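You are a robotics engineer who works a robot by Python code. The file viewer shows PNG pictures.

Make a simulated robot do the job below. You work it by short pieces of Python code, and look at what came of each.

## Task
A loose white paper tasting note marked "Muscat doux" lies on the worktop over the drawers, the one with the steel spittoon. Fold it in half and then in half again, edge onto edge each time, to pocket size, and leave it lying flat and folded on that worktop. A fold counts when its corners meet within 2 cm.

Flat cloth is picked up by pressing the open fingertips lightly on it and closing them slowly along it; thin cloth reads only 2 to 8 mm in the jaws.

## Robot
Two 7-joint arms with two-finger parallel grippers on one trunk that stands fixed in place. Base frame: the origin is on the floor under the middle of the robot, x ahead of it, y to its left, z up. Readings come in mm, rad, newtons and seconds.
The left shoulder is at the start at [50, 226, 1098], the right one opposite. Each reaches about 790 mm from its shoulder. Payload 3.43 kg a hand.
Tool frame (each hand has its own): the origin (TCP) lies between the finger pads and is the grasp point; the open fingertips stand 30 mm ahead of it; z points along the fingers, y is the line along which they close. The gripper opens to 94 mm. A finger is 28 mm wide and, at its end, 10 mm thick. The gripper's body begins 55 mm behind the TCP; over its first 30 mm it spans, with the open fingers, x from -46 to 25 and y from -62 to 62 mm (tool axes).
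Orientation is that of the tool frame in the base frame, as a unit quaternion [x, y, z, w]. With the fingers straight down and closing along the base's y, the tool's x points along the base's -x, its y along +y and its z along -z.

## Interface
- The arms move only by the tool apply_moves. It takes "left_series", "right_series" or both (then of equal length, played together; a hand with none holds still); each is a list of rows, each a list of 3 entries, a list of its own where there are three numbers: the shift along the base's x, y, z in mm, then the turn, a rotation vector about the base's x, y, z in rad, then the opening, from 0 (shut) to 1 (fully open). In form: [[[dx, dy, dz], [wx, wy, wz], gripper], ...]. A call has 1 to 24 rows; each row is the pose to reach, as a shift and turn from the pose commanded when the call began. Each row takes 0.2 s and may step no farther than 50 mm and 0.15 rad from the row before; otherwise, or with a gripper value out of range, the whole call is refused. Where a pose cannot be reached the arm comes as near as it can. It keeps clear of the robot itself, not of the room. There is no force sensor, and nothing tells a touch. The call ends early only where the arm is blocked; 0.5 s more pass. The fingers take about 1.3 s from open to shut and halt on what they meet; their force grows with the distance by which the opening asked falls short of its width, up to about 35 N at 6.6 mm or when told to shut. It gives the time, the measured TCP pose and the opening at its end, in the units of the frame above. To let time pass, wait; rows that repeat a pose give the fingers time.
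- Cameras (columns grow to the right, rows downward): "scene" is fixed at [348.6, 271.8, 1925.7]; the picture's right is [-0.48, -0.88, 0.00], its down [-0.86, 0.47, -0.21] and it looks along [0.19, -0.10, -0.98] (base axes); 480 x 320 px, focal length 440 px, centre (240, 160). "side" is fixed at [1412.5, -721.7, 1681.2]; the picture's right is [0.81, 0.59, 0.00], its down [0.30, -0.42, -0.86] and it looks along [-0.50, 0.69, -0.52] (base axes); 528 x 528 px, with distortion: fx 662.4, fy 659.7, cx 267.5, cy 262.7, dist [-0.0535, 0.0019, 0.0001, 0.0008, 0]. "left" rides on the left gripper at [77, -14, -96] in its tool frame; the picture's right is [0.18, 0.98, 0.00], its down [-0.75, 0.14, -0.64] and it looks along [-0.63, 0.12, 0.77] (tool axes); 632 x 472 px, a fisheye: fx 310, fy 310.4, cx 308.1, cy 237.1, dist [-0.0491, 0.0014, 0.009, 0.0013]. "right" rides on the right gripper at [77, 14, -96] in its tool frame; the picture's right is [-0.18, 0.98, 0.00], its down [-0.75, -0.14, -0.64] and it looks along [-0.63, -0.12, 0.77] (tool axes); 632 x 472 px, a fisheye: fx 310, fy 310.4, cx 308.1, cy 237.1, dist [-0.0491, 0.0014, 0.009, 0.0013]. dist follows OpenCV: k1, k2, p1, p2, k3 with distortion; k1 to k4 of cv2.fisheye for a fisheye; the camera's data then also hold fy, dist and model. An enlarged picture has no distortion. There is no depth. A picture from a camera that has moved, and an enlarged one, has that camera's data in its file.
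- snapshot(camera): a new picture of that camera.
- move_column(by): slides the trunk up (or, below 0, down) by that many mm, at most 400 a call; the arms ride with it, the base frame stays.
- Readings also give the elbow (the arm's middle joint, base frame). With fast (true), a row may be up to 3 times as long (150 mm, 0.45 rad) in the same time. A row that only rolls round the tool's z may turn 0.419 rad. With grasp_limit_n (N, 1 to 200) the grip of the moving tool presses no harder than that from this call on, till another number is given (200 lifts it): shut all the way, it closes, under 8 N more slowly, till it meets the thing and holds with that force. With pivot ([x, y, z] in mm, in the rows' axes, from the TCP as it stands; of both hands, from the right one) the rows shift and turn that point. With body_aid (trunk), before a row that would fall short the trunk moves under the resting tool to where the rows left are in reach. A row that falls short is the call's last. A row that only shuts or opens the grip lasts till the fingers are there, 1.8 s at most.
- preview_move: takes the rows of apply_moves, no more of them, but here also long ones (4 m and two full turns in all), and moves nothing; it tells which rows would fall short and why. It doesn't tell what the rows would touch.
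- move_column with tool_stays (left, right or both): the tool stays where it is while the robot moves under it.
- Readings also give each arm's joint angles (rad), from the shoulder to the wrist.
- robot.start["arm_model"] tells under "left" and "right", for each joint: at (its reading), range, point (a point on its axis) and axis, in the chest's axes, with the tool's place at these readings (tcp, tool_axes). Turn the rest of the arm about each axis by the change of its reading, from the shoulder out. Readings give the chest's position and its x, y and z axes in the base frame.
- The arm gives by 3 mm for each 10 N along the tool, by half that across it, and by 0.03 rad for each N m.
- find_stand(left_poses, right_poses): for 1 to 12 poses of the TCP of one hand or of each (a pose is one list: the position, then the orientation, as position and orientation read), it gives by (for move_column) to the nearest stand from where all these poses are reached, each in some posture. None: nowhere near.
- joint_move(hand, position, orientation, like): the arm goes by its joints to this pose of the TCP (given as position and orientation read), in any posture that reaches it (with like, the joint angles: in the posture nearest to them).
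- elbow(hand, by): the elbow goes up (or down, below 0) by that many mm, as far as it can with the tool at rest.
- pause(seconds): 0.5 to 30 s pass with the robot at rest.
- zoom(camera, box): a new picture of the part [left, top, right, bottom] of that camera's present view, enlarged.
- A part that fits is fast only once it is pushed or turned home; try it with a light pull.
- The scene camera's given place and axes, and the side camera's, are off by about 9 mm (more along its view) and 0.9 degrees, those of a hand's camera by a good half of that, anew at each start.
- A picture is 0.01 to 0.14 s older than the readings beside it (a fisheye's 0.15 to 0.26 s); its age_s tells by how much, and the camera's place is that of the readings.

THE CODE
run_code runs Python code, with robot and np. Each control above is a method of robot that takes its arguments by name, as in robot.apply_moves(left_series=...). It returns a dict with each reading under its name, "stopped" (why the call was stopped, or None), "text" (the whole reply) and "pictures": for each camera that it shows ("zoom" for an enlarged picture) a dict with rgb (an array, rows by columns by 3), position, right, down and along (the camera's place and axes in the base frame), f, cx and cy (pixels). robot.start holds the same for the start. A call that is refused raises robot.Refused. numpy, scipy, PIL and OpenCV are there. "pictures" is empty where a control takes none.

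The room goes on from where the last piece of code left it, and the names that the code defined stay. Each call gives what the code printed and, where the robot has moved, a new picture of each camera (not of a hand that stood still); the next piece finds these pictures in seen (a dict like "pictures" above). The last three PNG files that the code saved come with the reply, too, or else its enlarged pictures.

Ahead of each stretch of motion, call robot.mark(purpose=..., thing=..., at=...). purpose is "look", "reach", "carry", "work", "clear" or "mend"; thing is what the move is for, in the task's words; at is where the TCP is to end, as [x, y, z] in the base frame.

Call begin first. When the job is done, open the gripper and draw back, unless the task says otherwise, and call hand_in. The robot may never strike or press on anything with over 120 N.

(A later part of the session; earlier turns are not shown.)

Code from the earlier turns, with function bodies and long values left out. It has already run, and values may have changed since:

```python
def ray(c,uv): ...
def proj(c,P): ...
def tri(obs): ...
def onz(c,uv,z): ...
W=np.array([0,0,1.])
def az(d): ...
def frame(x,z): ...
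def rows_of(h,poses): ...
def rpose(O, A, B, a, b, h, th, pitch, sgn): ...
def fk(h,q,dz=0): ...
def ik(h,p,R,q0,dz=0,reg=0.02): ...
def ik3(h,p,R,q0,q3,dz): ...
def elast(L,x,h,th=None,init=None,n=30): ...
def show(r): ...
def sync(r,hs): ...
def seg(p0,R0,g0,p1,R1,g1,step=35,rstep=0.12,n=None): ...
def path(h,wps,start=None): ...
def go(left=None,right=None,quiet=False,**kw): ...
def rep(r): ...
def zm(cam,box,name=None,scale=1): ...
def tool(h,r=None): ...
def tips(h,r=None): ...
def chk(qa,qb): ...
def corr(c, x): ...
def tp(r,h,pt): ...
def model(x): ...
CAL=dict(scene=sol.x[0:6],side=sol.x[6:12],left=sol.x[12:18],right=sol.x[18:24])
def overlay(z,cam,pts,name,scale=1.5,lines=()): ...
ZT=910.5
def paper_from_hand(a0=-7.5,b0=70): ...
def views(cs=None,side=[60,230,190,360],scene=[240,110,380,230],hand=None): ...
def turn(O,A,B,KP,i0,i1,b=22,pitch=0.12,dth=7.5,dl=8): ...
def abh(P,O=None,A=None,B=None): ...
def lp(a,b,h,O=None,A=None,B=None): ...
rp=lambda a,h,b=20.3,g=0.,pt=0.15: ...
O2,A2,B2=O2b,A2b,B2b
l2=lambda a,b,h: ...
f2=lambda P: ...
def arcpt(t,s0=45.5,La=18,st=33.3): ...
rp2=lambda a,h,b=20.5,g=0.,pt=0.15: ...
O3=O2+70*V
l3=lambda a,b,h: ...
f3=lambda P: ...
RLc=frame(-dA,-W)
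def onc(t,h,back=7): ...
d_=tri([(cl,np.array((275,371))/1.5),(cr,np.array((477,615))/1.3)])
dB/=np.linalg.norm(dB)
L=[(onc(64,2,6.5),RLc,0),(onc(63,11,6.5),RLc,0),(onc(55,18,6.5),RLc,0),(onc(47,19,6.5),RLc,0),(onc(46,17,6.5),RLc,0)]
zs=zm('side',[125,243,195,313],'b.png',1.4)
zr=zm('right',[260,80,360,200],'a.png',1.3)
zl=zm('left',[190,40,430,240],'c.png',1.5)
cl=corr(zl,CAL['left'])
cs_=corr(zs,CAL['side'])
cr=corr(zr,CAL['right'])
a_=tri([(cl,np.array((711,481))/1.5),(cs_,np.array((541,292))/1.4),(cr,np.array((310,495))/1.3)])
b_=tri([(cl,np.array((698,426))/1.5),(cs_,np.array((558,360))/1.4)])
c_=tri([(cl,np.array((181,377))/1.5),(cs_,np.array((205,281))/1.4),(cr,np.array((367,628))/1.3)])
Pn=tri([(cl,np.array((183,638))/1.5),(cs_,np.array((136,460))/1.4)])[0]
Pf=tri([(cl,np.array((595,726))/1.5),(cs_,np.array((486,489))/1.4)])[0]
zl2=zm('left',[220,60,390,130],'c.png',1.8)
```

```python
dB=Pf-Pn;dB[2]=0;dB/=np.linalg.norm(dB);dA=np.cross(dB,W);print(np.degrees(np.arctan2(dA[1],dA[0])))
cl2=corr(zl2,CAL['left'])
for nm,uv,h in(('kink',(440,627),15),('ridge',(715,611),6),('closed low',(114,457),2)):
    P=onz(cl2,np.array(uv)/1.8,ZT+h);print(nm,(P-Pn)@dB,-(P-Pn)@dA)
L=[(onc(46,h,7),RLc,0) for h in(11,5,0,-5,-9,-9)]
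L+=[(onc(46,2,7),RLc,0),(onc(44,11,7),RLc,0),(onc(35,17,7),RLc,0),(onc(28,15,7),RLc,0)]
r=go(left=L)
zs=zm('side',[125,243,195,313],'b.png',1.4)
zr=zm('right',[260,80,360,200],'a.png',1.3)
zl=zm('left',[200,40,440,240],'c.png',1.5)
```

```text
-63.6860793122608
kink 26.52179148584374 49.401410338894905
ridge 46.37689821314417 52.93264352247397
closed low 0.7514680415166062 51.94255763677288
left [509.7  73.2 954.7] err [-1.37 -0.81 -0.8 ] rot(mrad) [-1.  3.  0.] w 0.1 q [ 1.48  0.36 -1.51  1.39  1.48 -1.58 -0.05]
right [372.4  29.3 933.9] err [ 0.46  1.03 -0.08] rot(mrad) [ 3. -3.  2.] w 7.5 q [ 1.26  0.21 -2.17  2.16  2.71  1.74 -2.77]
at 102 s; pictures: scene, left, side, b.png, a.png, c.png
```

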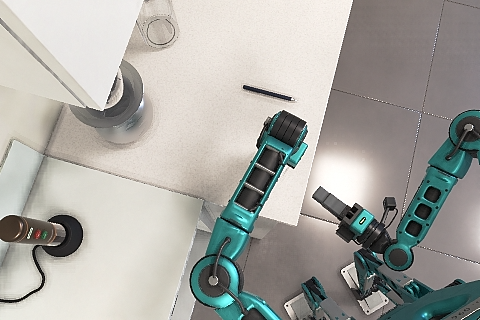

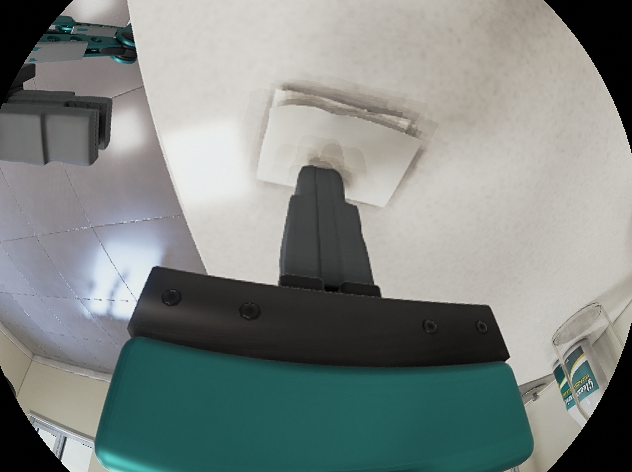

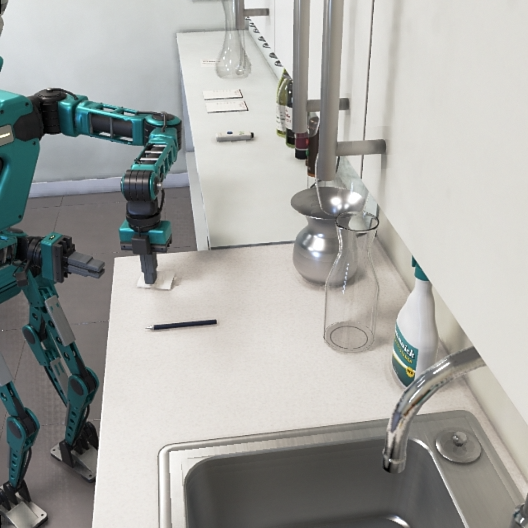

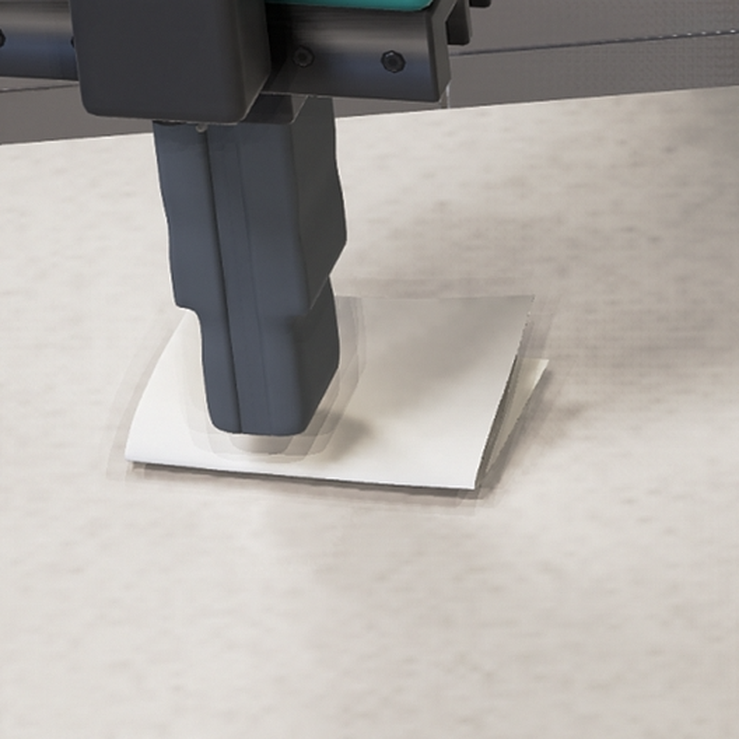

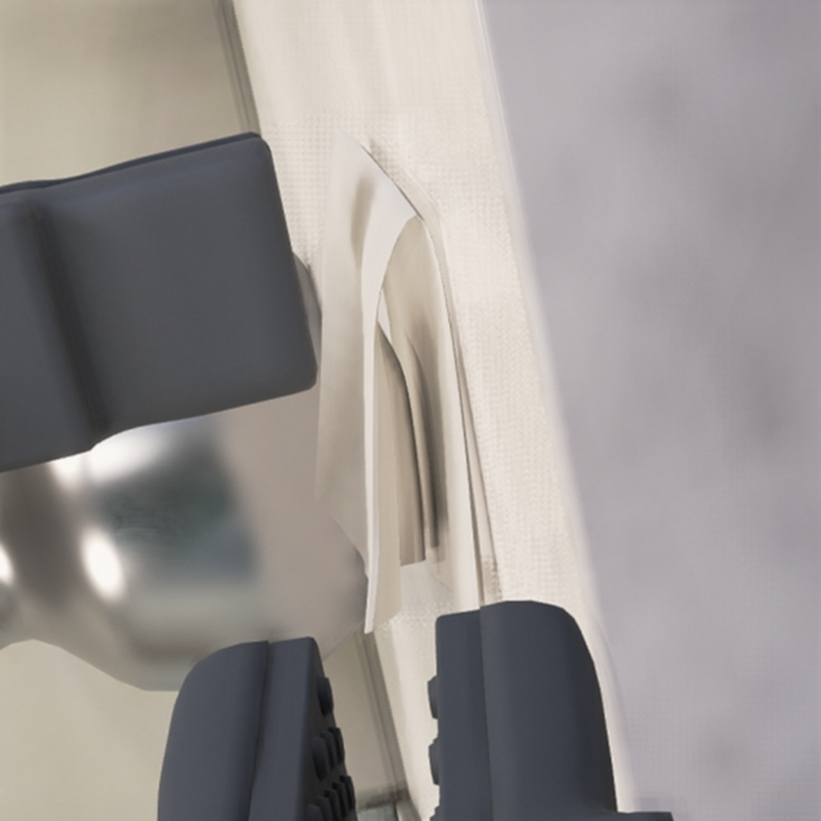

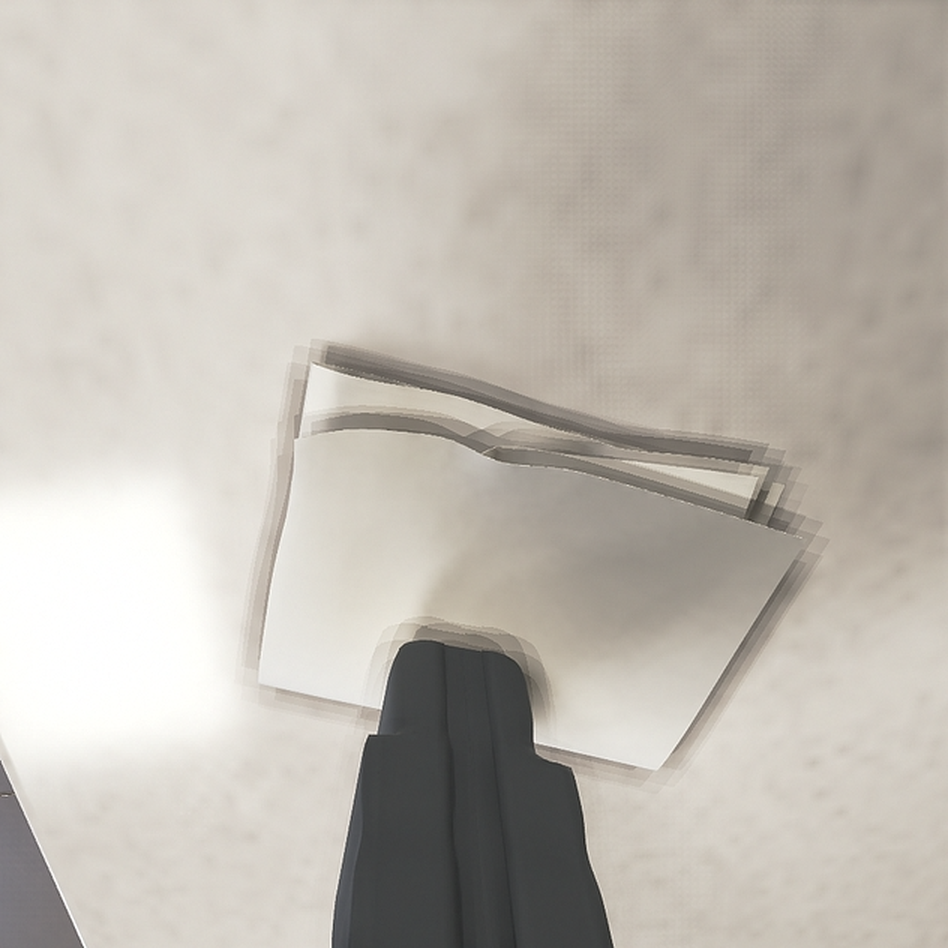

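```python
cl=corr(zl,CAL['left']);cs_=corr(zs,CAL['side'])
Pn=tri([(cl,np.array((258,683))/1.5),(cs_,np.array((125,459))/1.4)])[0];Pf=tri([(cl,np.array((659,769))/1.5),(cs_,np.array((474,489))/1.4)])[0];print(f3(Pn),f3(Pf))
dB=Pf-Pn;dB[2]=0;dB/=np.linalg.norm(dB);dA=np.cross(dB,W)
robot.mark(purpose='work',thing='tasting note, crease of the second fold',at=list(map(float,onc(24,0))))
L=[(onc(24,h,7),RLc,0) for h in(10,4,-1,-5,-9,-9)]
r=go(left=L,quiet=True)
robot.mark(purpose='work',thing='tasting note, wrinkles at the free edge',at=list(map(float,onc(36.5,0,41))))
g10=10/94
L=[(onc(24,2,7),RLc,0),(onc(25,13,7),RLc,0.03),(onc(30,24,18),RLc,g10),(onc(35,27,35),RLc,g10),(onc(36.5,23,40),RLc,g10)]
r=go(left=L)
zs=zm('side',[125,243,195,313],'b.png',1.4)
zr=zm('right',[260,80,360,200],'a.png',1.3)
zl=zm('left',[200,80,440,280],'c.png',1.3)
```

```text
[56.72 -7.34  0.72] [48.69 66.14  1.96]
left [501.8 105.3 962.4] err [-1.05 -1.04 -1.1 ] rot(mrad) [4. 2. 0.] w 9.9 q [ 1.48  0.46 -1.49  1.48  1.48 -1.61 -0.06]
right [371.   28.4 933.7] err [-0.94  0.13 -0.28] rot(mrad) [ 3. -3.  2.] w 7.5 q [ 1.26  0.21 -2.17  2.16  2.71  1.74 -2.77]
at 105 s; pictures: scene, left, side, b.png, a.png, c.png
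```

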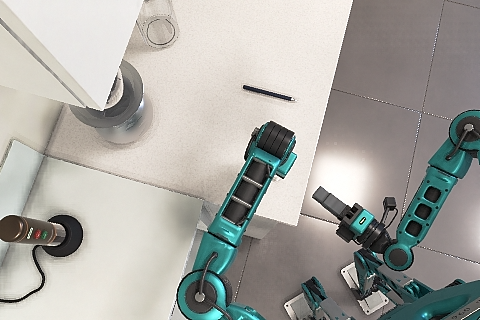

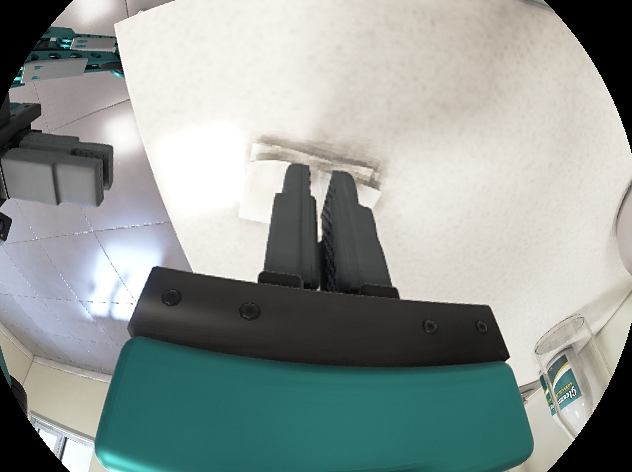

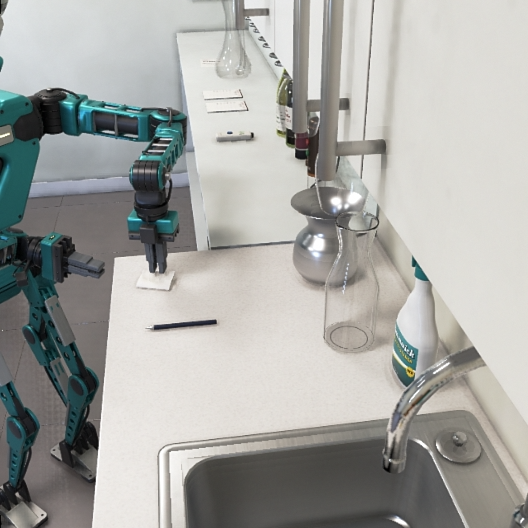

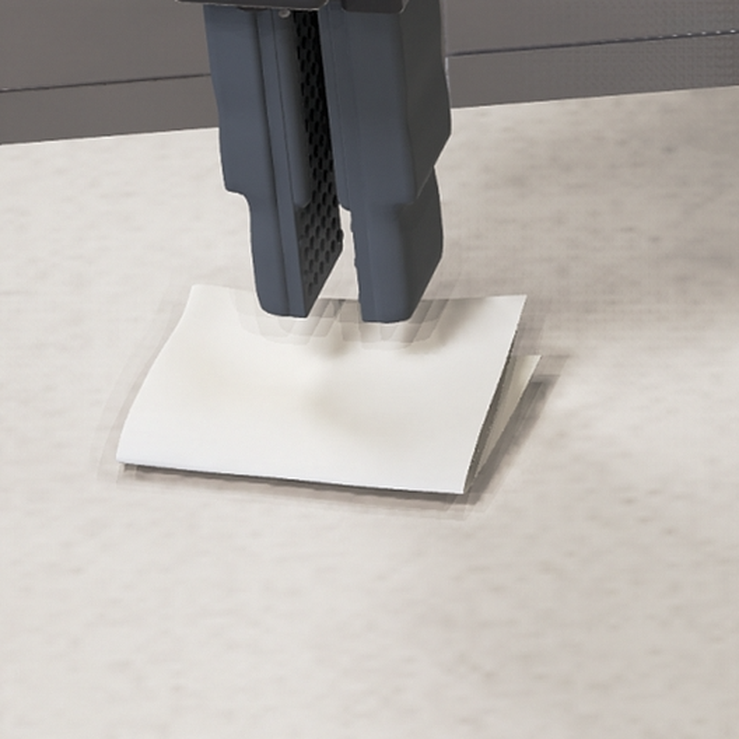

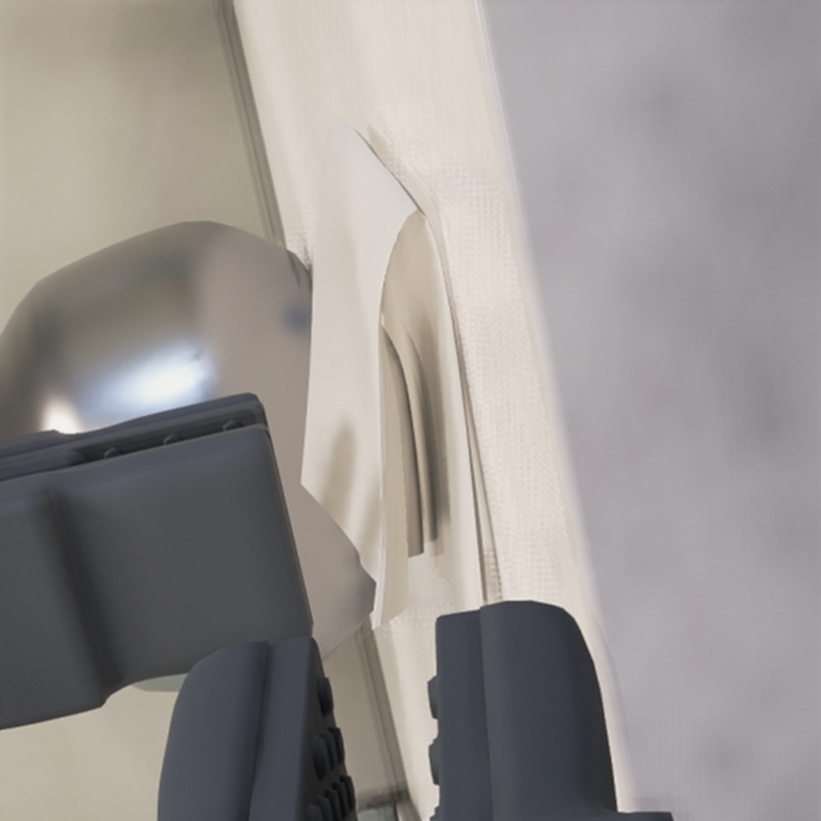

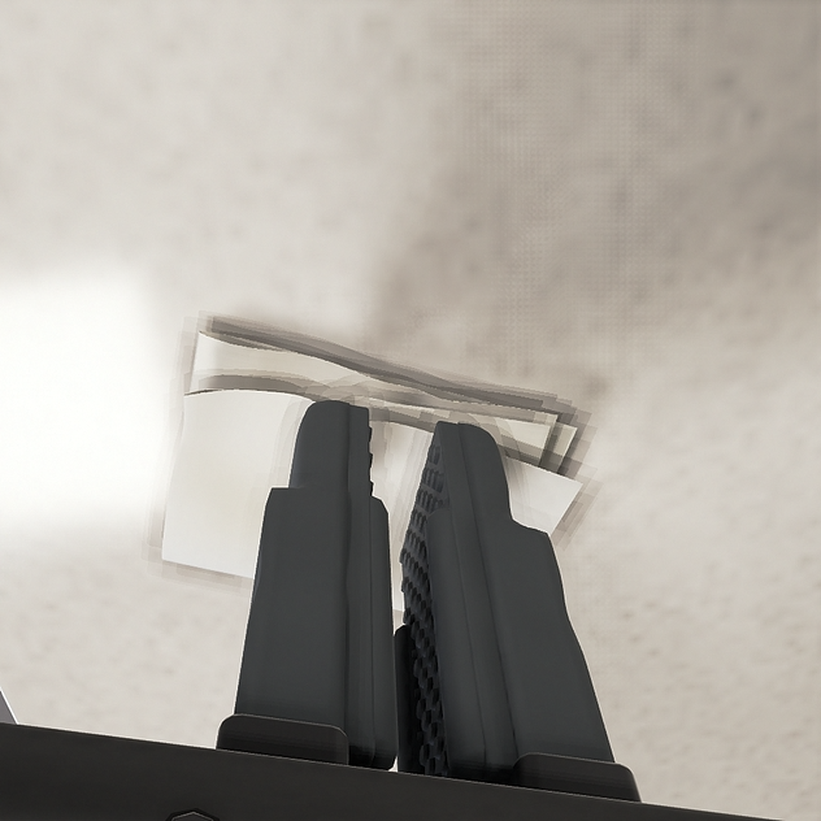

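```python
L=[(onc(36,h,38.5),RLc,g10) for h in(17,12,7,3,-1,-5,-9,-9,-9)]
r=go(left=L)
zs=zm('side',[125,243,195,313],'b.png',1.4)
zr=zm('right',[260,80,360,200],'a.png',1.3)
zl=zm('left',[200,80,440,280],'c.png',1.3)
```

```text
left [502.9 103.7 941.2] err [-0.16 -1.08  9.7 ] rot(mrad) [-2. -3.  0.] w 10.0 q [ 1.46  0.46 -1.53  1.46  1.48 -1.55 -0.06]
right [369.7  27.6 933.4] err [-2.24 -0.67 -0.58] rot(mrad) [ 3. -3.  2.] w 7.5 q [ 1.27  0.22 -2.16  2.17  2.71  1.74 -2.78]
at 106 s; pictures: scene, left, side, b.png, a.png, c.png
```

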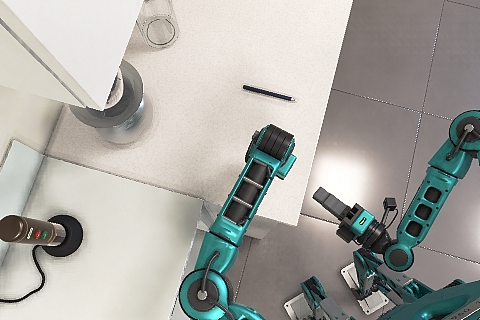

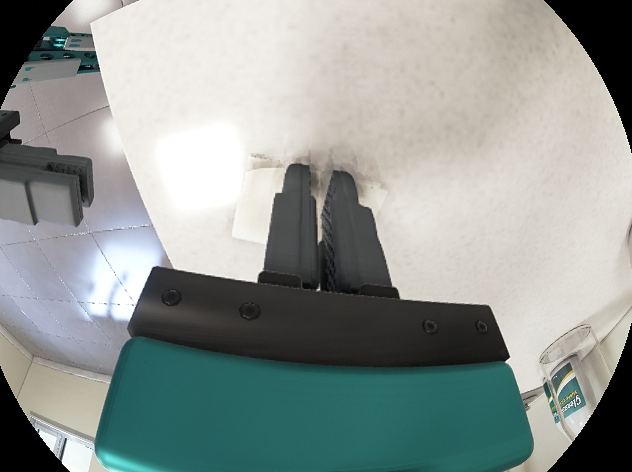

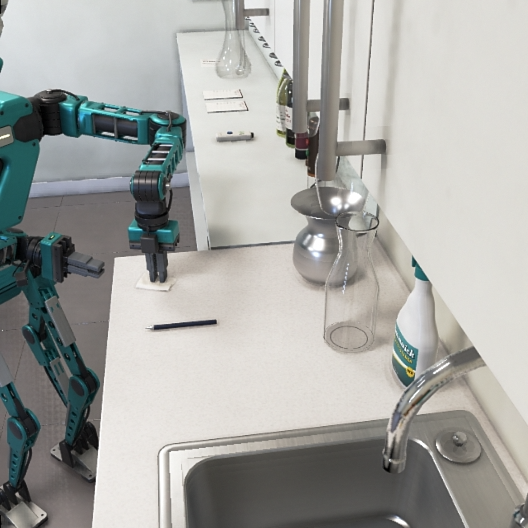

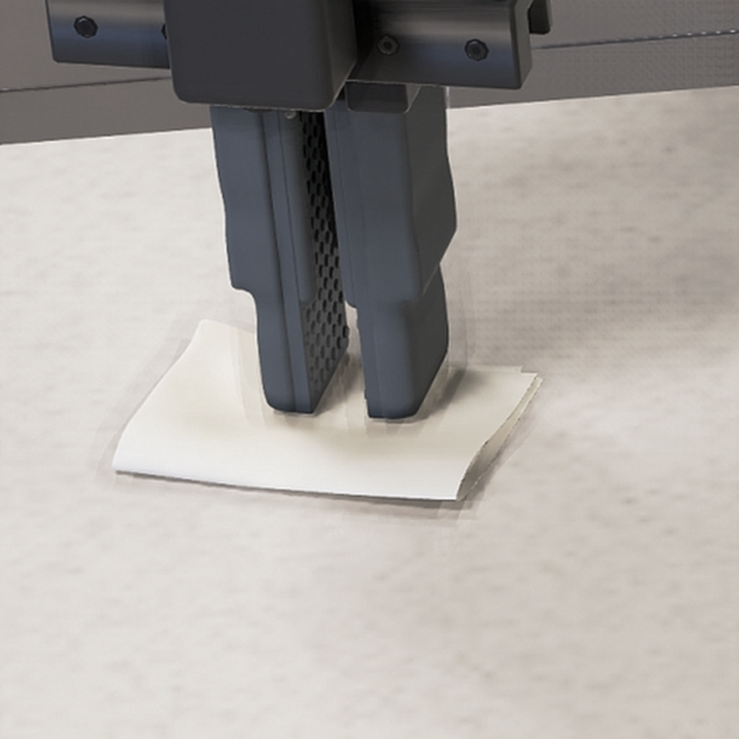

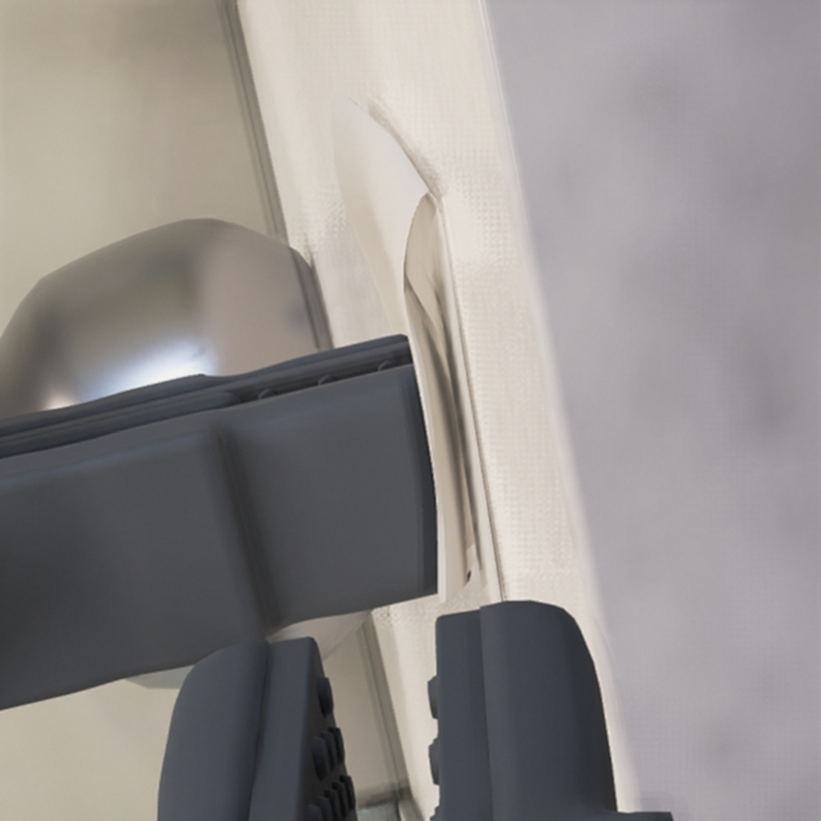

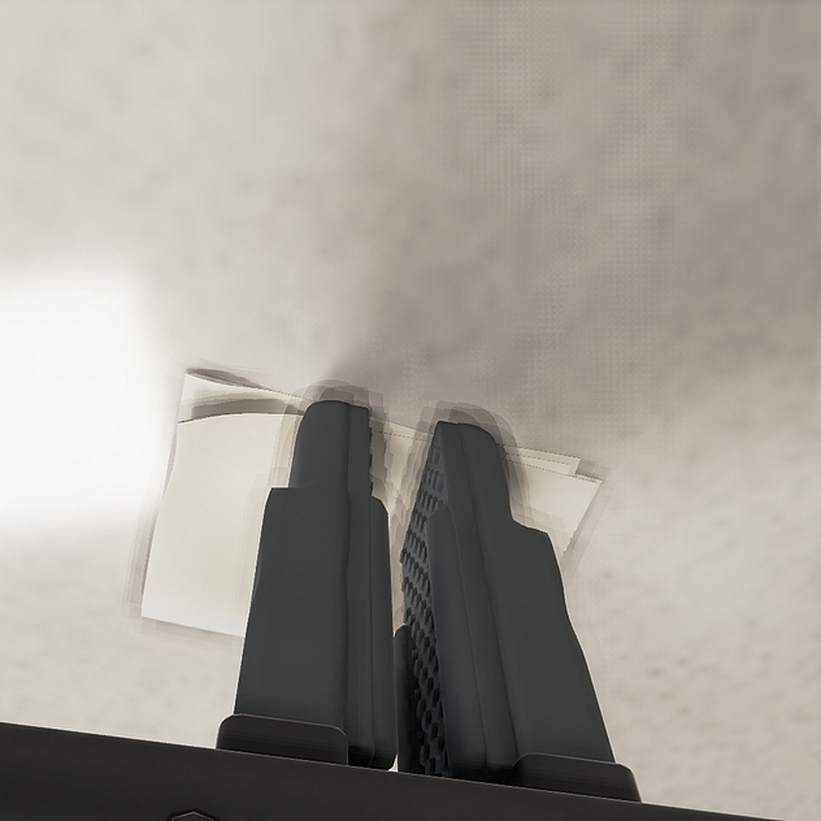

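```python
r=robot.pause(seconds=3)
robot.mark(purpose='clear',thing='tasting note',at=list(map(float,onc(36,40,15))))
L=[(onc(36,1,38.5),RLc,g10),(onc(36,9,38.5),RLc,g10),(onc(36,22,36),RLc,g10),(onc(36,34,25),RLc,g10),(onc(36,40,15),RLc,g10),(onc(36,41,13),RLc,g10)]
r=go(left=L)
zs=zm('side',[125,243,195,313],'b.png',1.4)
zr=zm('right',[260,80,360,200],'a.png',1.3)
zl=zm('left',[210,40,420,210],'c.png',1.5)
```

```text
left [513.2  81.4 982.5] err [-1.13 -0.5   1.  ] rot(mrad) [ 0. -0.  0.] w 9.9 q [ 1.52  0.38 -1.49  1.39  1.52 -1.63 -0.06]
right [370.7  27.3 934.5] err [-1.24 -0.97  0.52] rot(mrad) [ 3. -1.  3.] w 7.5 q [ 1.27  0.22 -2.16  2.17  2.71  1.75 -2.78]
at 111 s; pictures: scene, left, side, b.png, a.png, c.png
```

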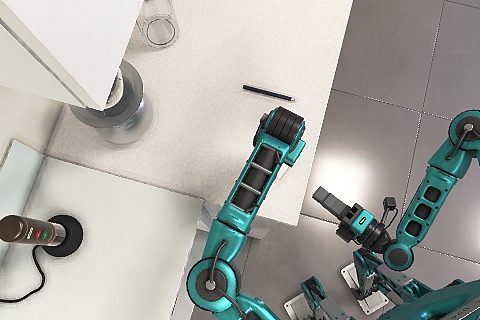

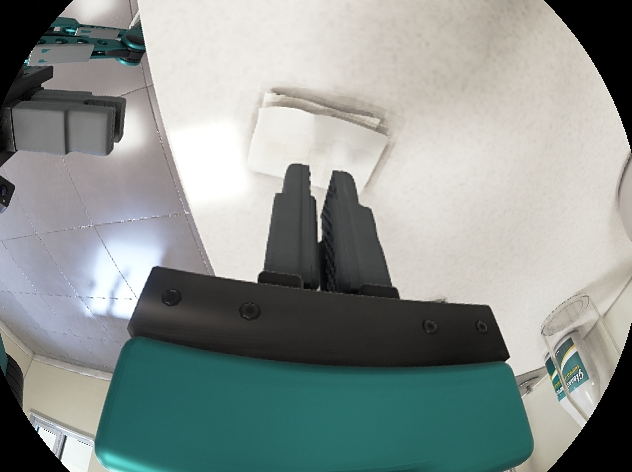

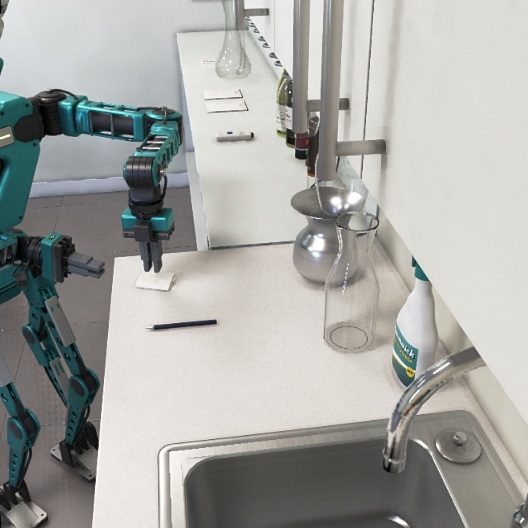

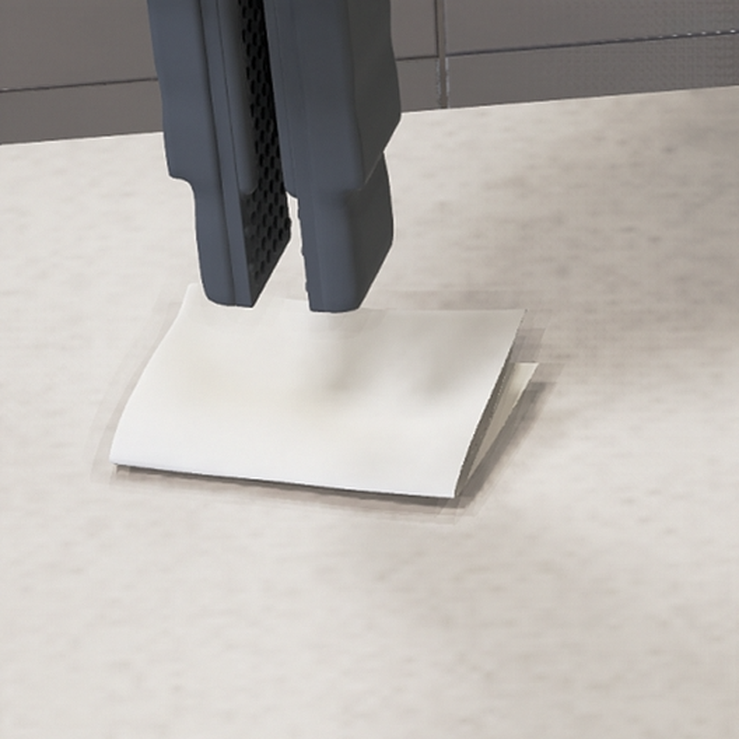

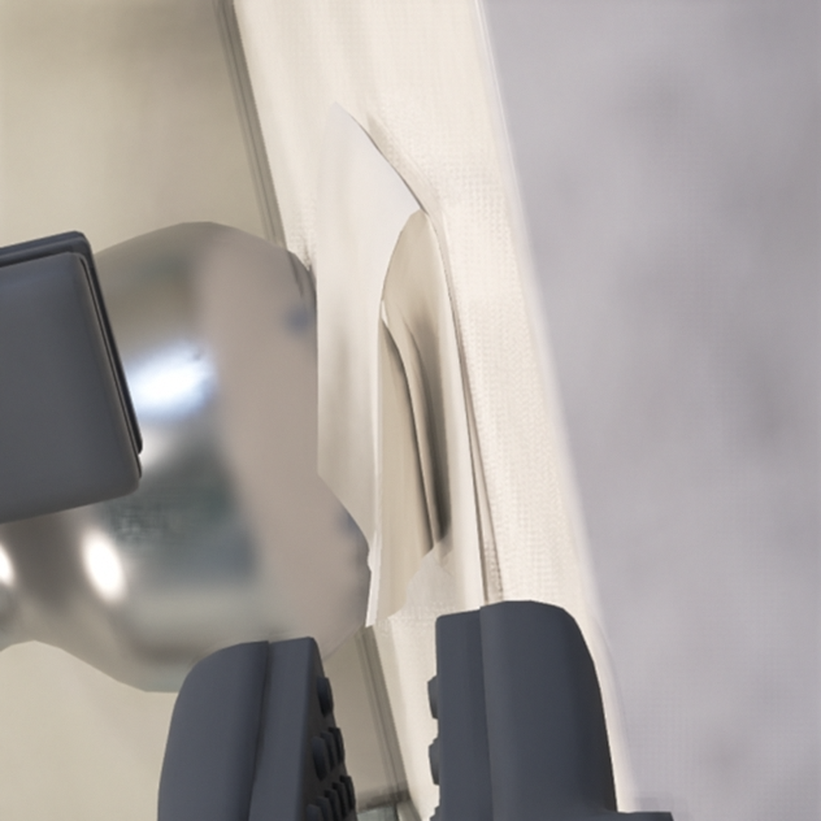

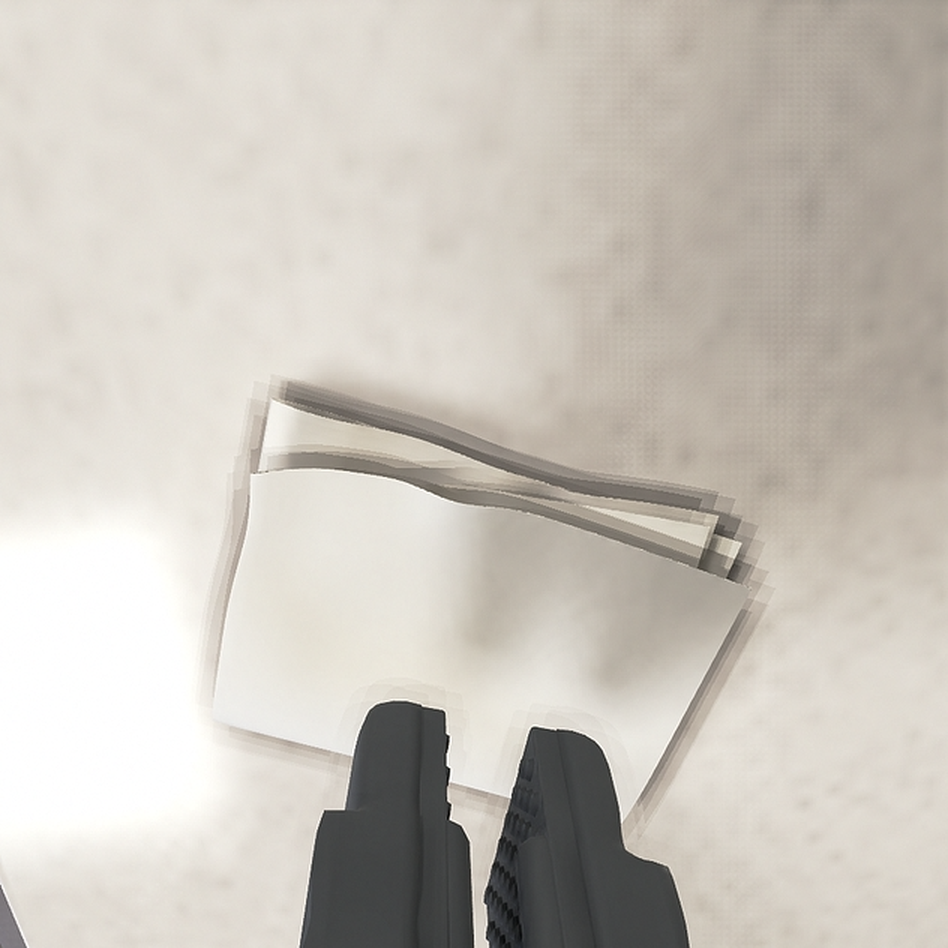

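```python
cl=corr(zl,CAL['left']);cs_=corr(zs,CAL['side']);cr=corr(zr,CAL['right'])
a_=tri([(cl,np.array((750,588))/1.5),(cs_,np.array((525,309))/1.4),(cr,np.array((317,471))/1.3)]);print('top open',f3(a_[0]),a_[1])
b_=tri([(cl,np.array((741,543))/1.5),(cs_,np.array((538,363))/1.4)]);print('bottom open',f3(b_[0]),b_[1],np.linalg.norm(a_[0]-b_[0]))
c_=tri([(cl,np.array((251,474))/1.5),(cs_,np.array((189,284))/1.4),(cr,np.array((366,627))/1.3)]);print('top closed',f3(c_[0]),c_[1])
zr2=zm('right',[295,95,350,180],'a.png',1.5)
zs2=zm('side',[133,258,179,304],'b.png',1.8)
print('low closed',[f3(onz(cl,np.array((273,400))/1.5,ZT+h)) for h in (0,2)],'inner',f3(onz(cl,np.array((719,516))/1.5,ZT+2)),f3(onz(cl,np.array((712,528))/1.5,ZT+6)))
```

```text
top open [ 4.95 58.64 17.56] [0.4, 0.7, 0.7]
bottom open [ 2.98 59.54  2.64] [0.2, 0.2] 15.079405222998924
top closed [ 13.94 -12.13  17.39] [0.2, 1.0, 1.0]
low closed [array([  8.5 , -12.53,   0.  ]), array([  7.98, -12.42,   2.  ])] inner [ 0.82 54.49  2.  ] [ 1.83 53.02  6.  ]
at 111 s; pictures: a.png, b.png
```

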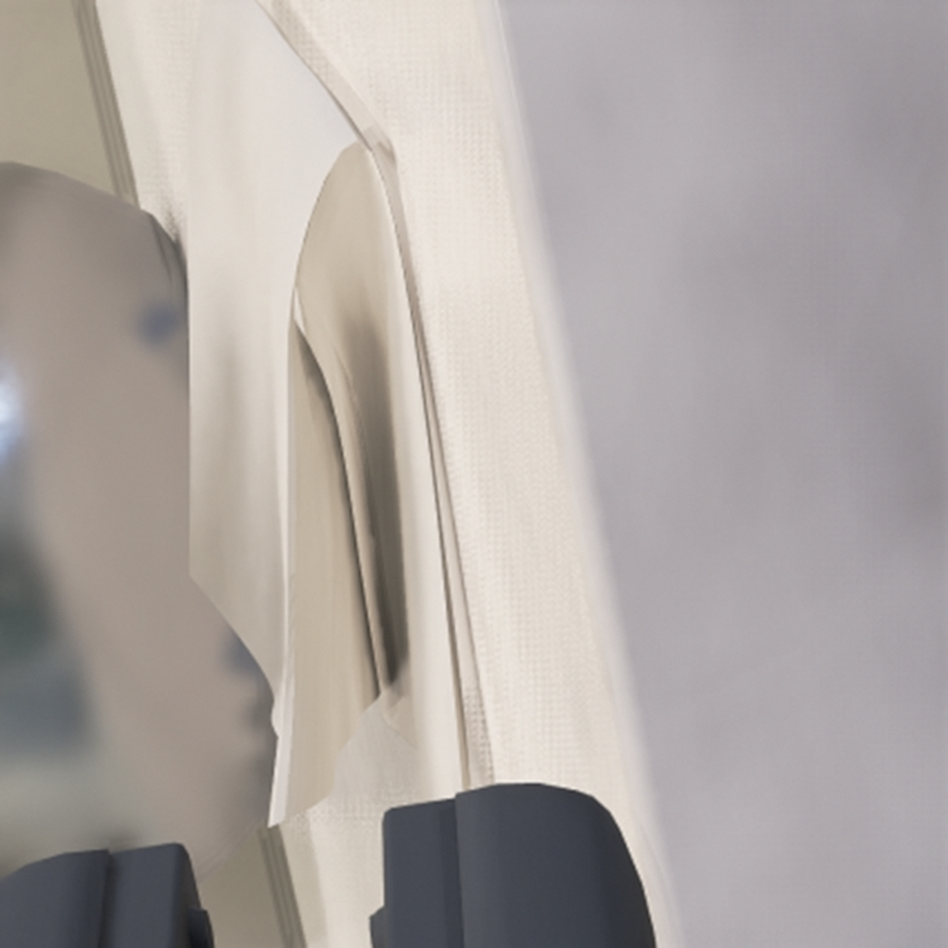

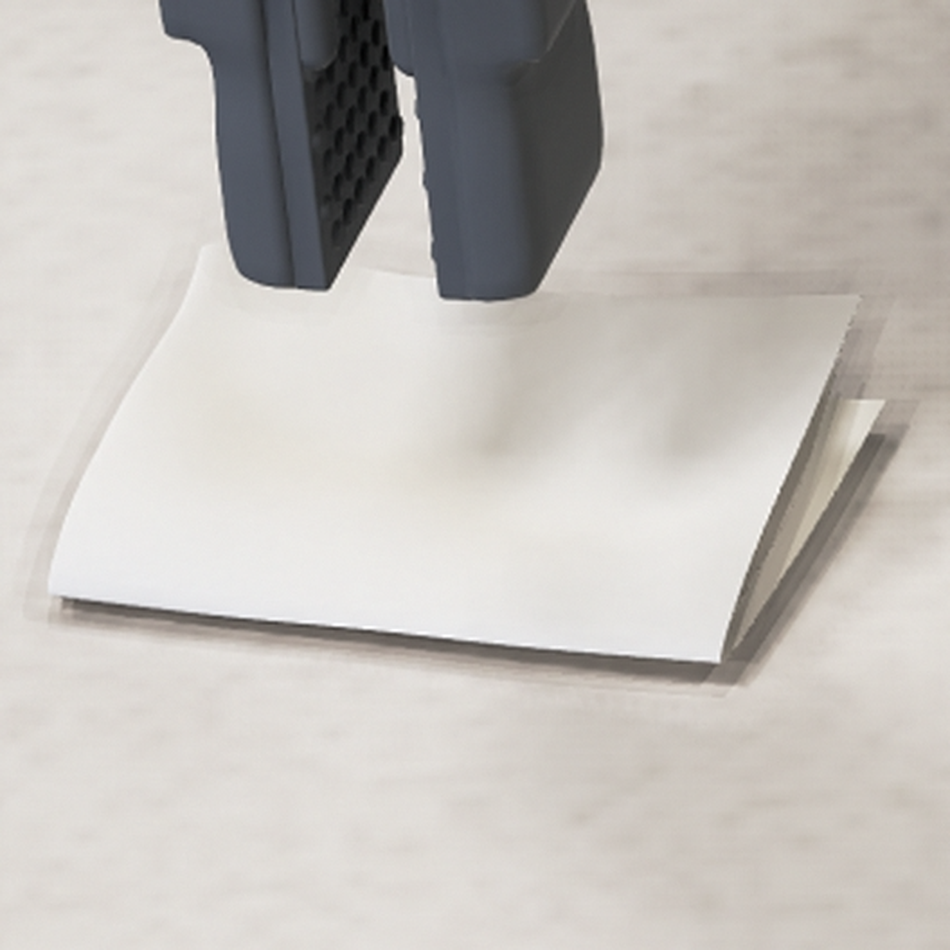

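```python
Pn=tri([(cl,np.array((214,716))/1.5),(cs_,np.array((109,459))/1.4),(cr,np.array((420,209))/1.3)]);print(f3(Pn[0]),Pn[1]);Pn=Pn[0]
Pf=tri([(cs_,np.array((453,497))/1.4),(cr,np.array((337,102))/1.3)])[0];print(f3(Pf))
dB=Pf-Pn;dB[2]=0;dB/=np.linalg.norm(dB);dA=np.cross(dB,W);print(np.degrees(np.arctan2(dA[1],dA[0])))
RLc=frame(-dA,-W)
robot.mark(purpose='work',thing='tasting note, crease of the second fold',at=list(map(float,onc(6,0,5))))
L=[(onc(22,32,9),RLc,.04),(onc(9,22,6),RLc,0),(onc(6.5,14,5.5),RLc,0)]+[(onc(6.5,h,5.5),RLc,0) for h in(8,3,-2,-6,-10)]
r=go(left=L)
zr2=zm('right',[295,95,350,180],'c.png',1.2)
robot.pause(seconds=8)
robot.mark(purpose='clear',thing='tasting note',at=list(map(float,onc(25,40,10))))
L=[(onc(6.5,0,5.5),RLc,0),(onc(6.5,8,5.5),RLc,0),(onc(8,20,6),RLc,0),(onc(18,33,8),RLc,0),(onc(25,39,10),RLc,0),(onc(26,40,10),RLc,0)]
r=go(left=L)
zs=zm('side',[125,243,195,313],'b.png',1.4)
zr2=zm('right',[295,95,350,180],'a.png',1.5)
```

```text
[58.65 -9.9   2.32] [0.1, 0.7, 0.7]
[53.98 63.33  3.44]
-66.35355845962977
left [490.1  58.5 940.8] err [ 0.31 -0.79 10.3 ] rot(mrad) [-2. -6.  0.] w 0.2 q [ 1.46  0.35 -1.54  1.46  1.47 -1.55 -0.05]
right [369.9  28.  933.2] err [-2.04 -0.27 -0.78] rot(mrad) [ 4. -4.  2.] w 7.5 q [ 1.27  0.22 -2.17  2.17  2.71  1.74 -2.77]
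left [506.5  69.3 980.3] err [ 0.65 -1.93 -0.2 ] rot(mrad) [ 2. -1. -1.] w 0.2 q [ 1.52  0.36 -1.49  1.41  1.52 -1.63 -0.12]
right [372.1  27.8 933.4] err [ 0.16 -0.47 -0.58] rot(mrad) [ 4. -1.  1.] w 7.5 q [ 1.27  0.22 -2.16  2.17  2.71  1.75 -2.78]
at 122 s; pictures: scene, left, side, c.png, b.png, a.png
```

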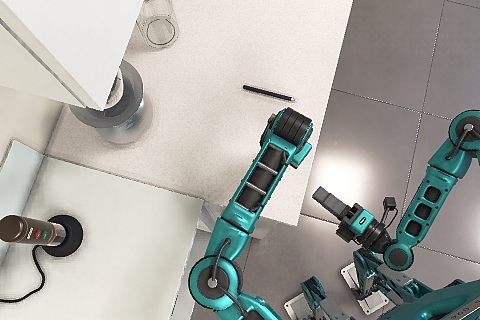

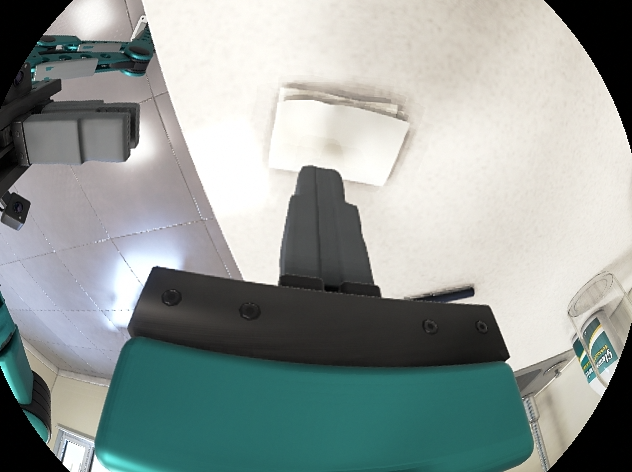

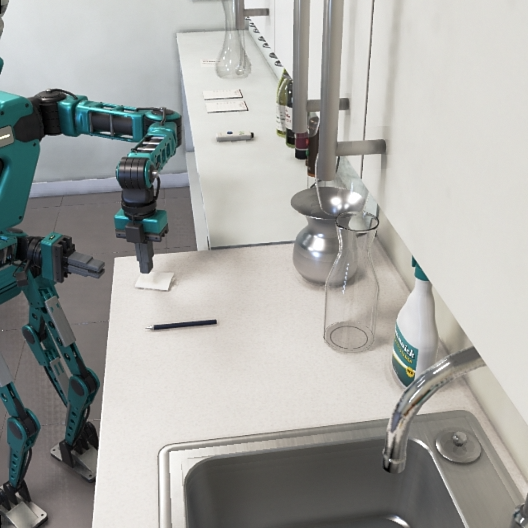

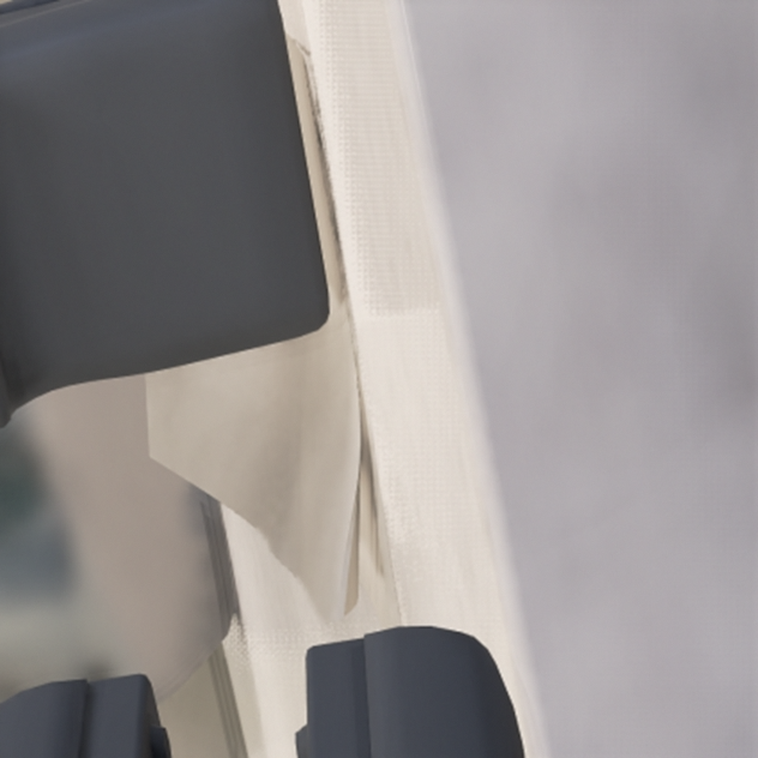

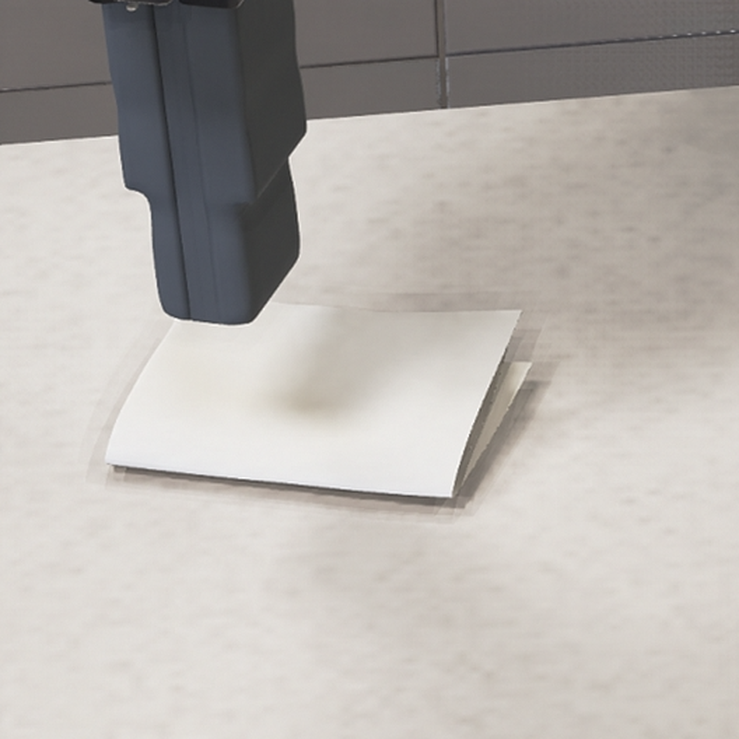

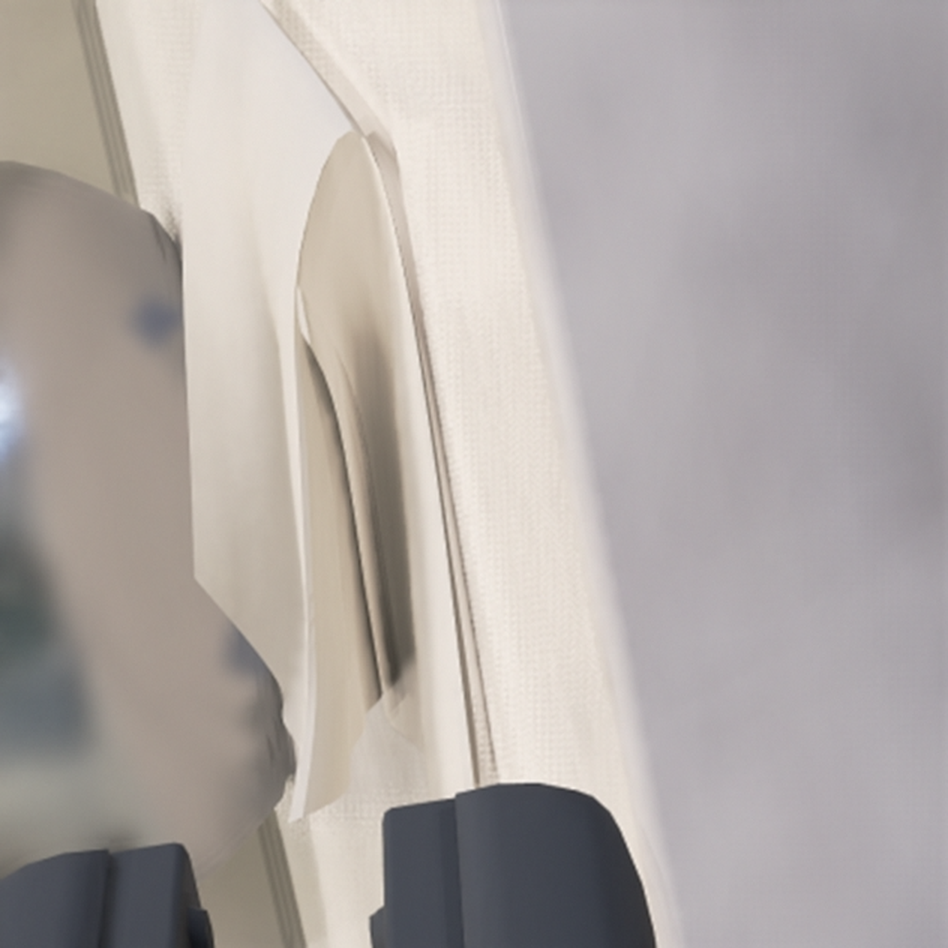

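```python
zl=zm('left',[240,55,430,205],'c.png',1.5)
zs2=zm('side',[133,258,179,304],'b.png',1.8)
zr2=zm('right',[295,95,350,180],'a.png',1.5)
```

```text
at 122 s; pictures: c.png, b.png, a.png
```

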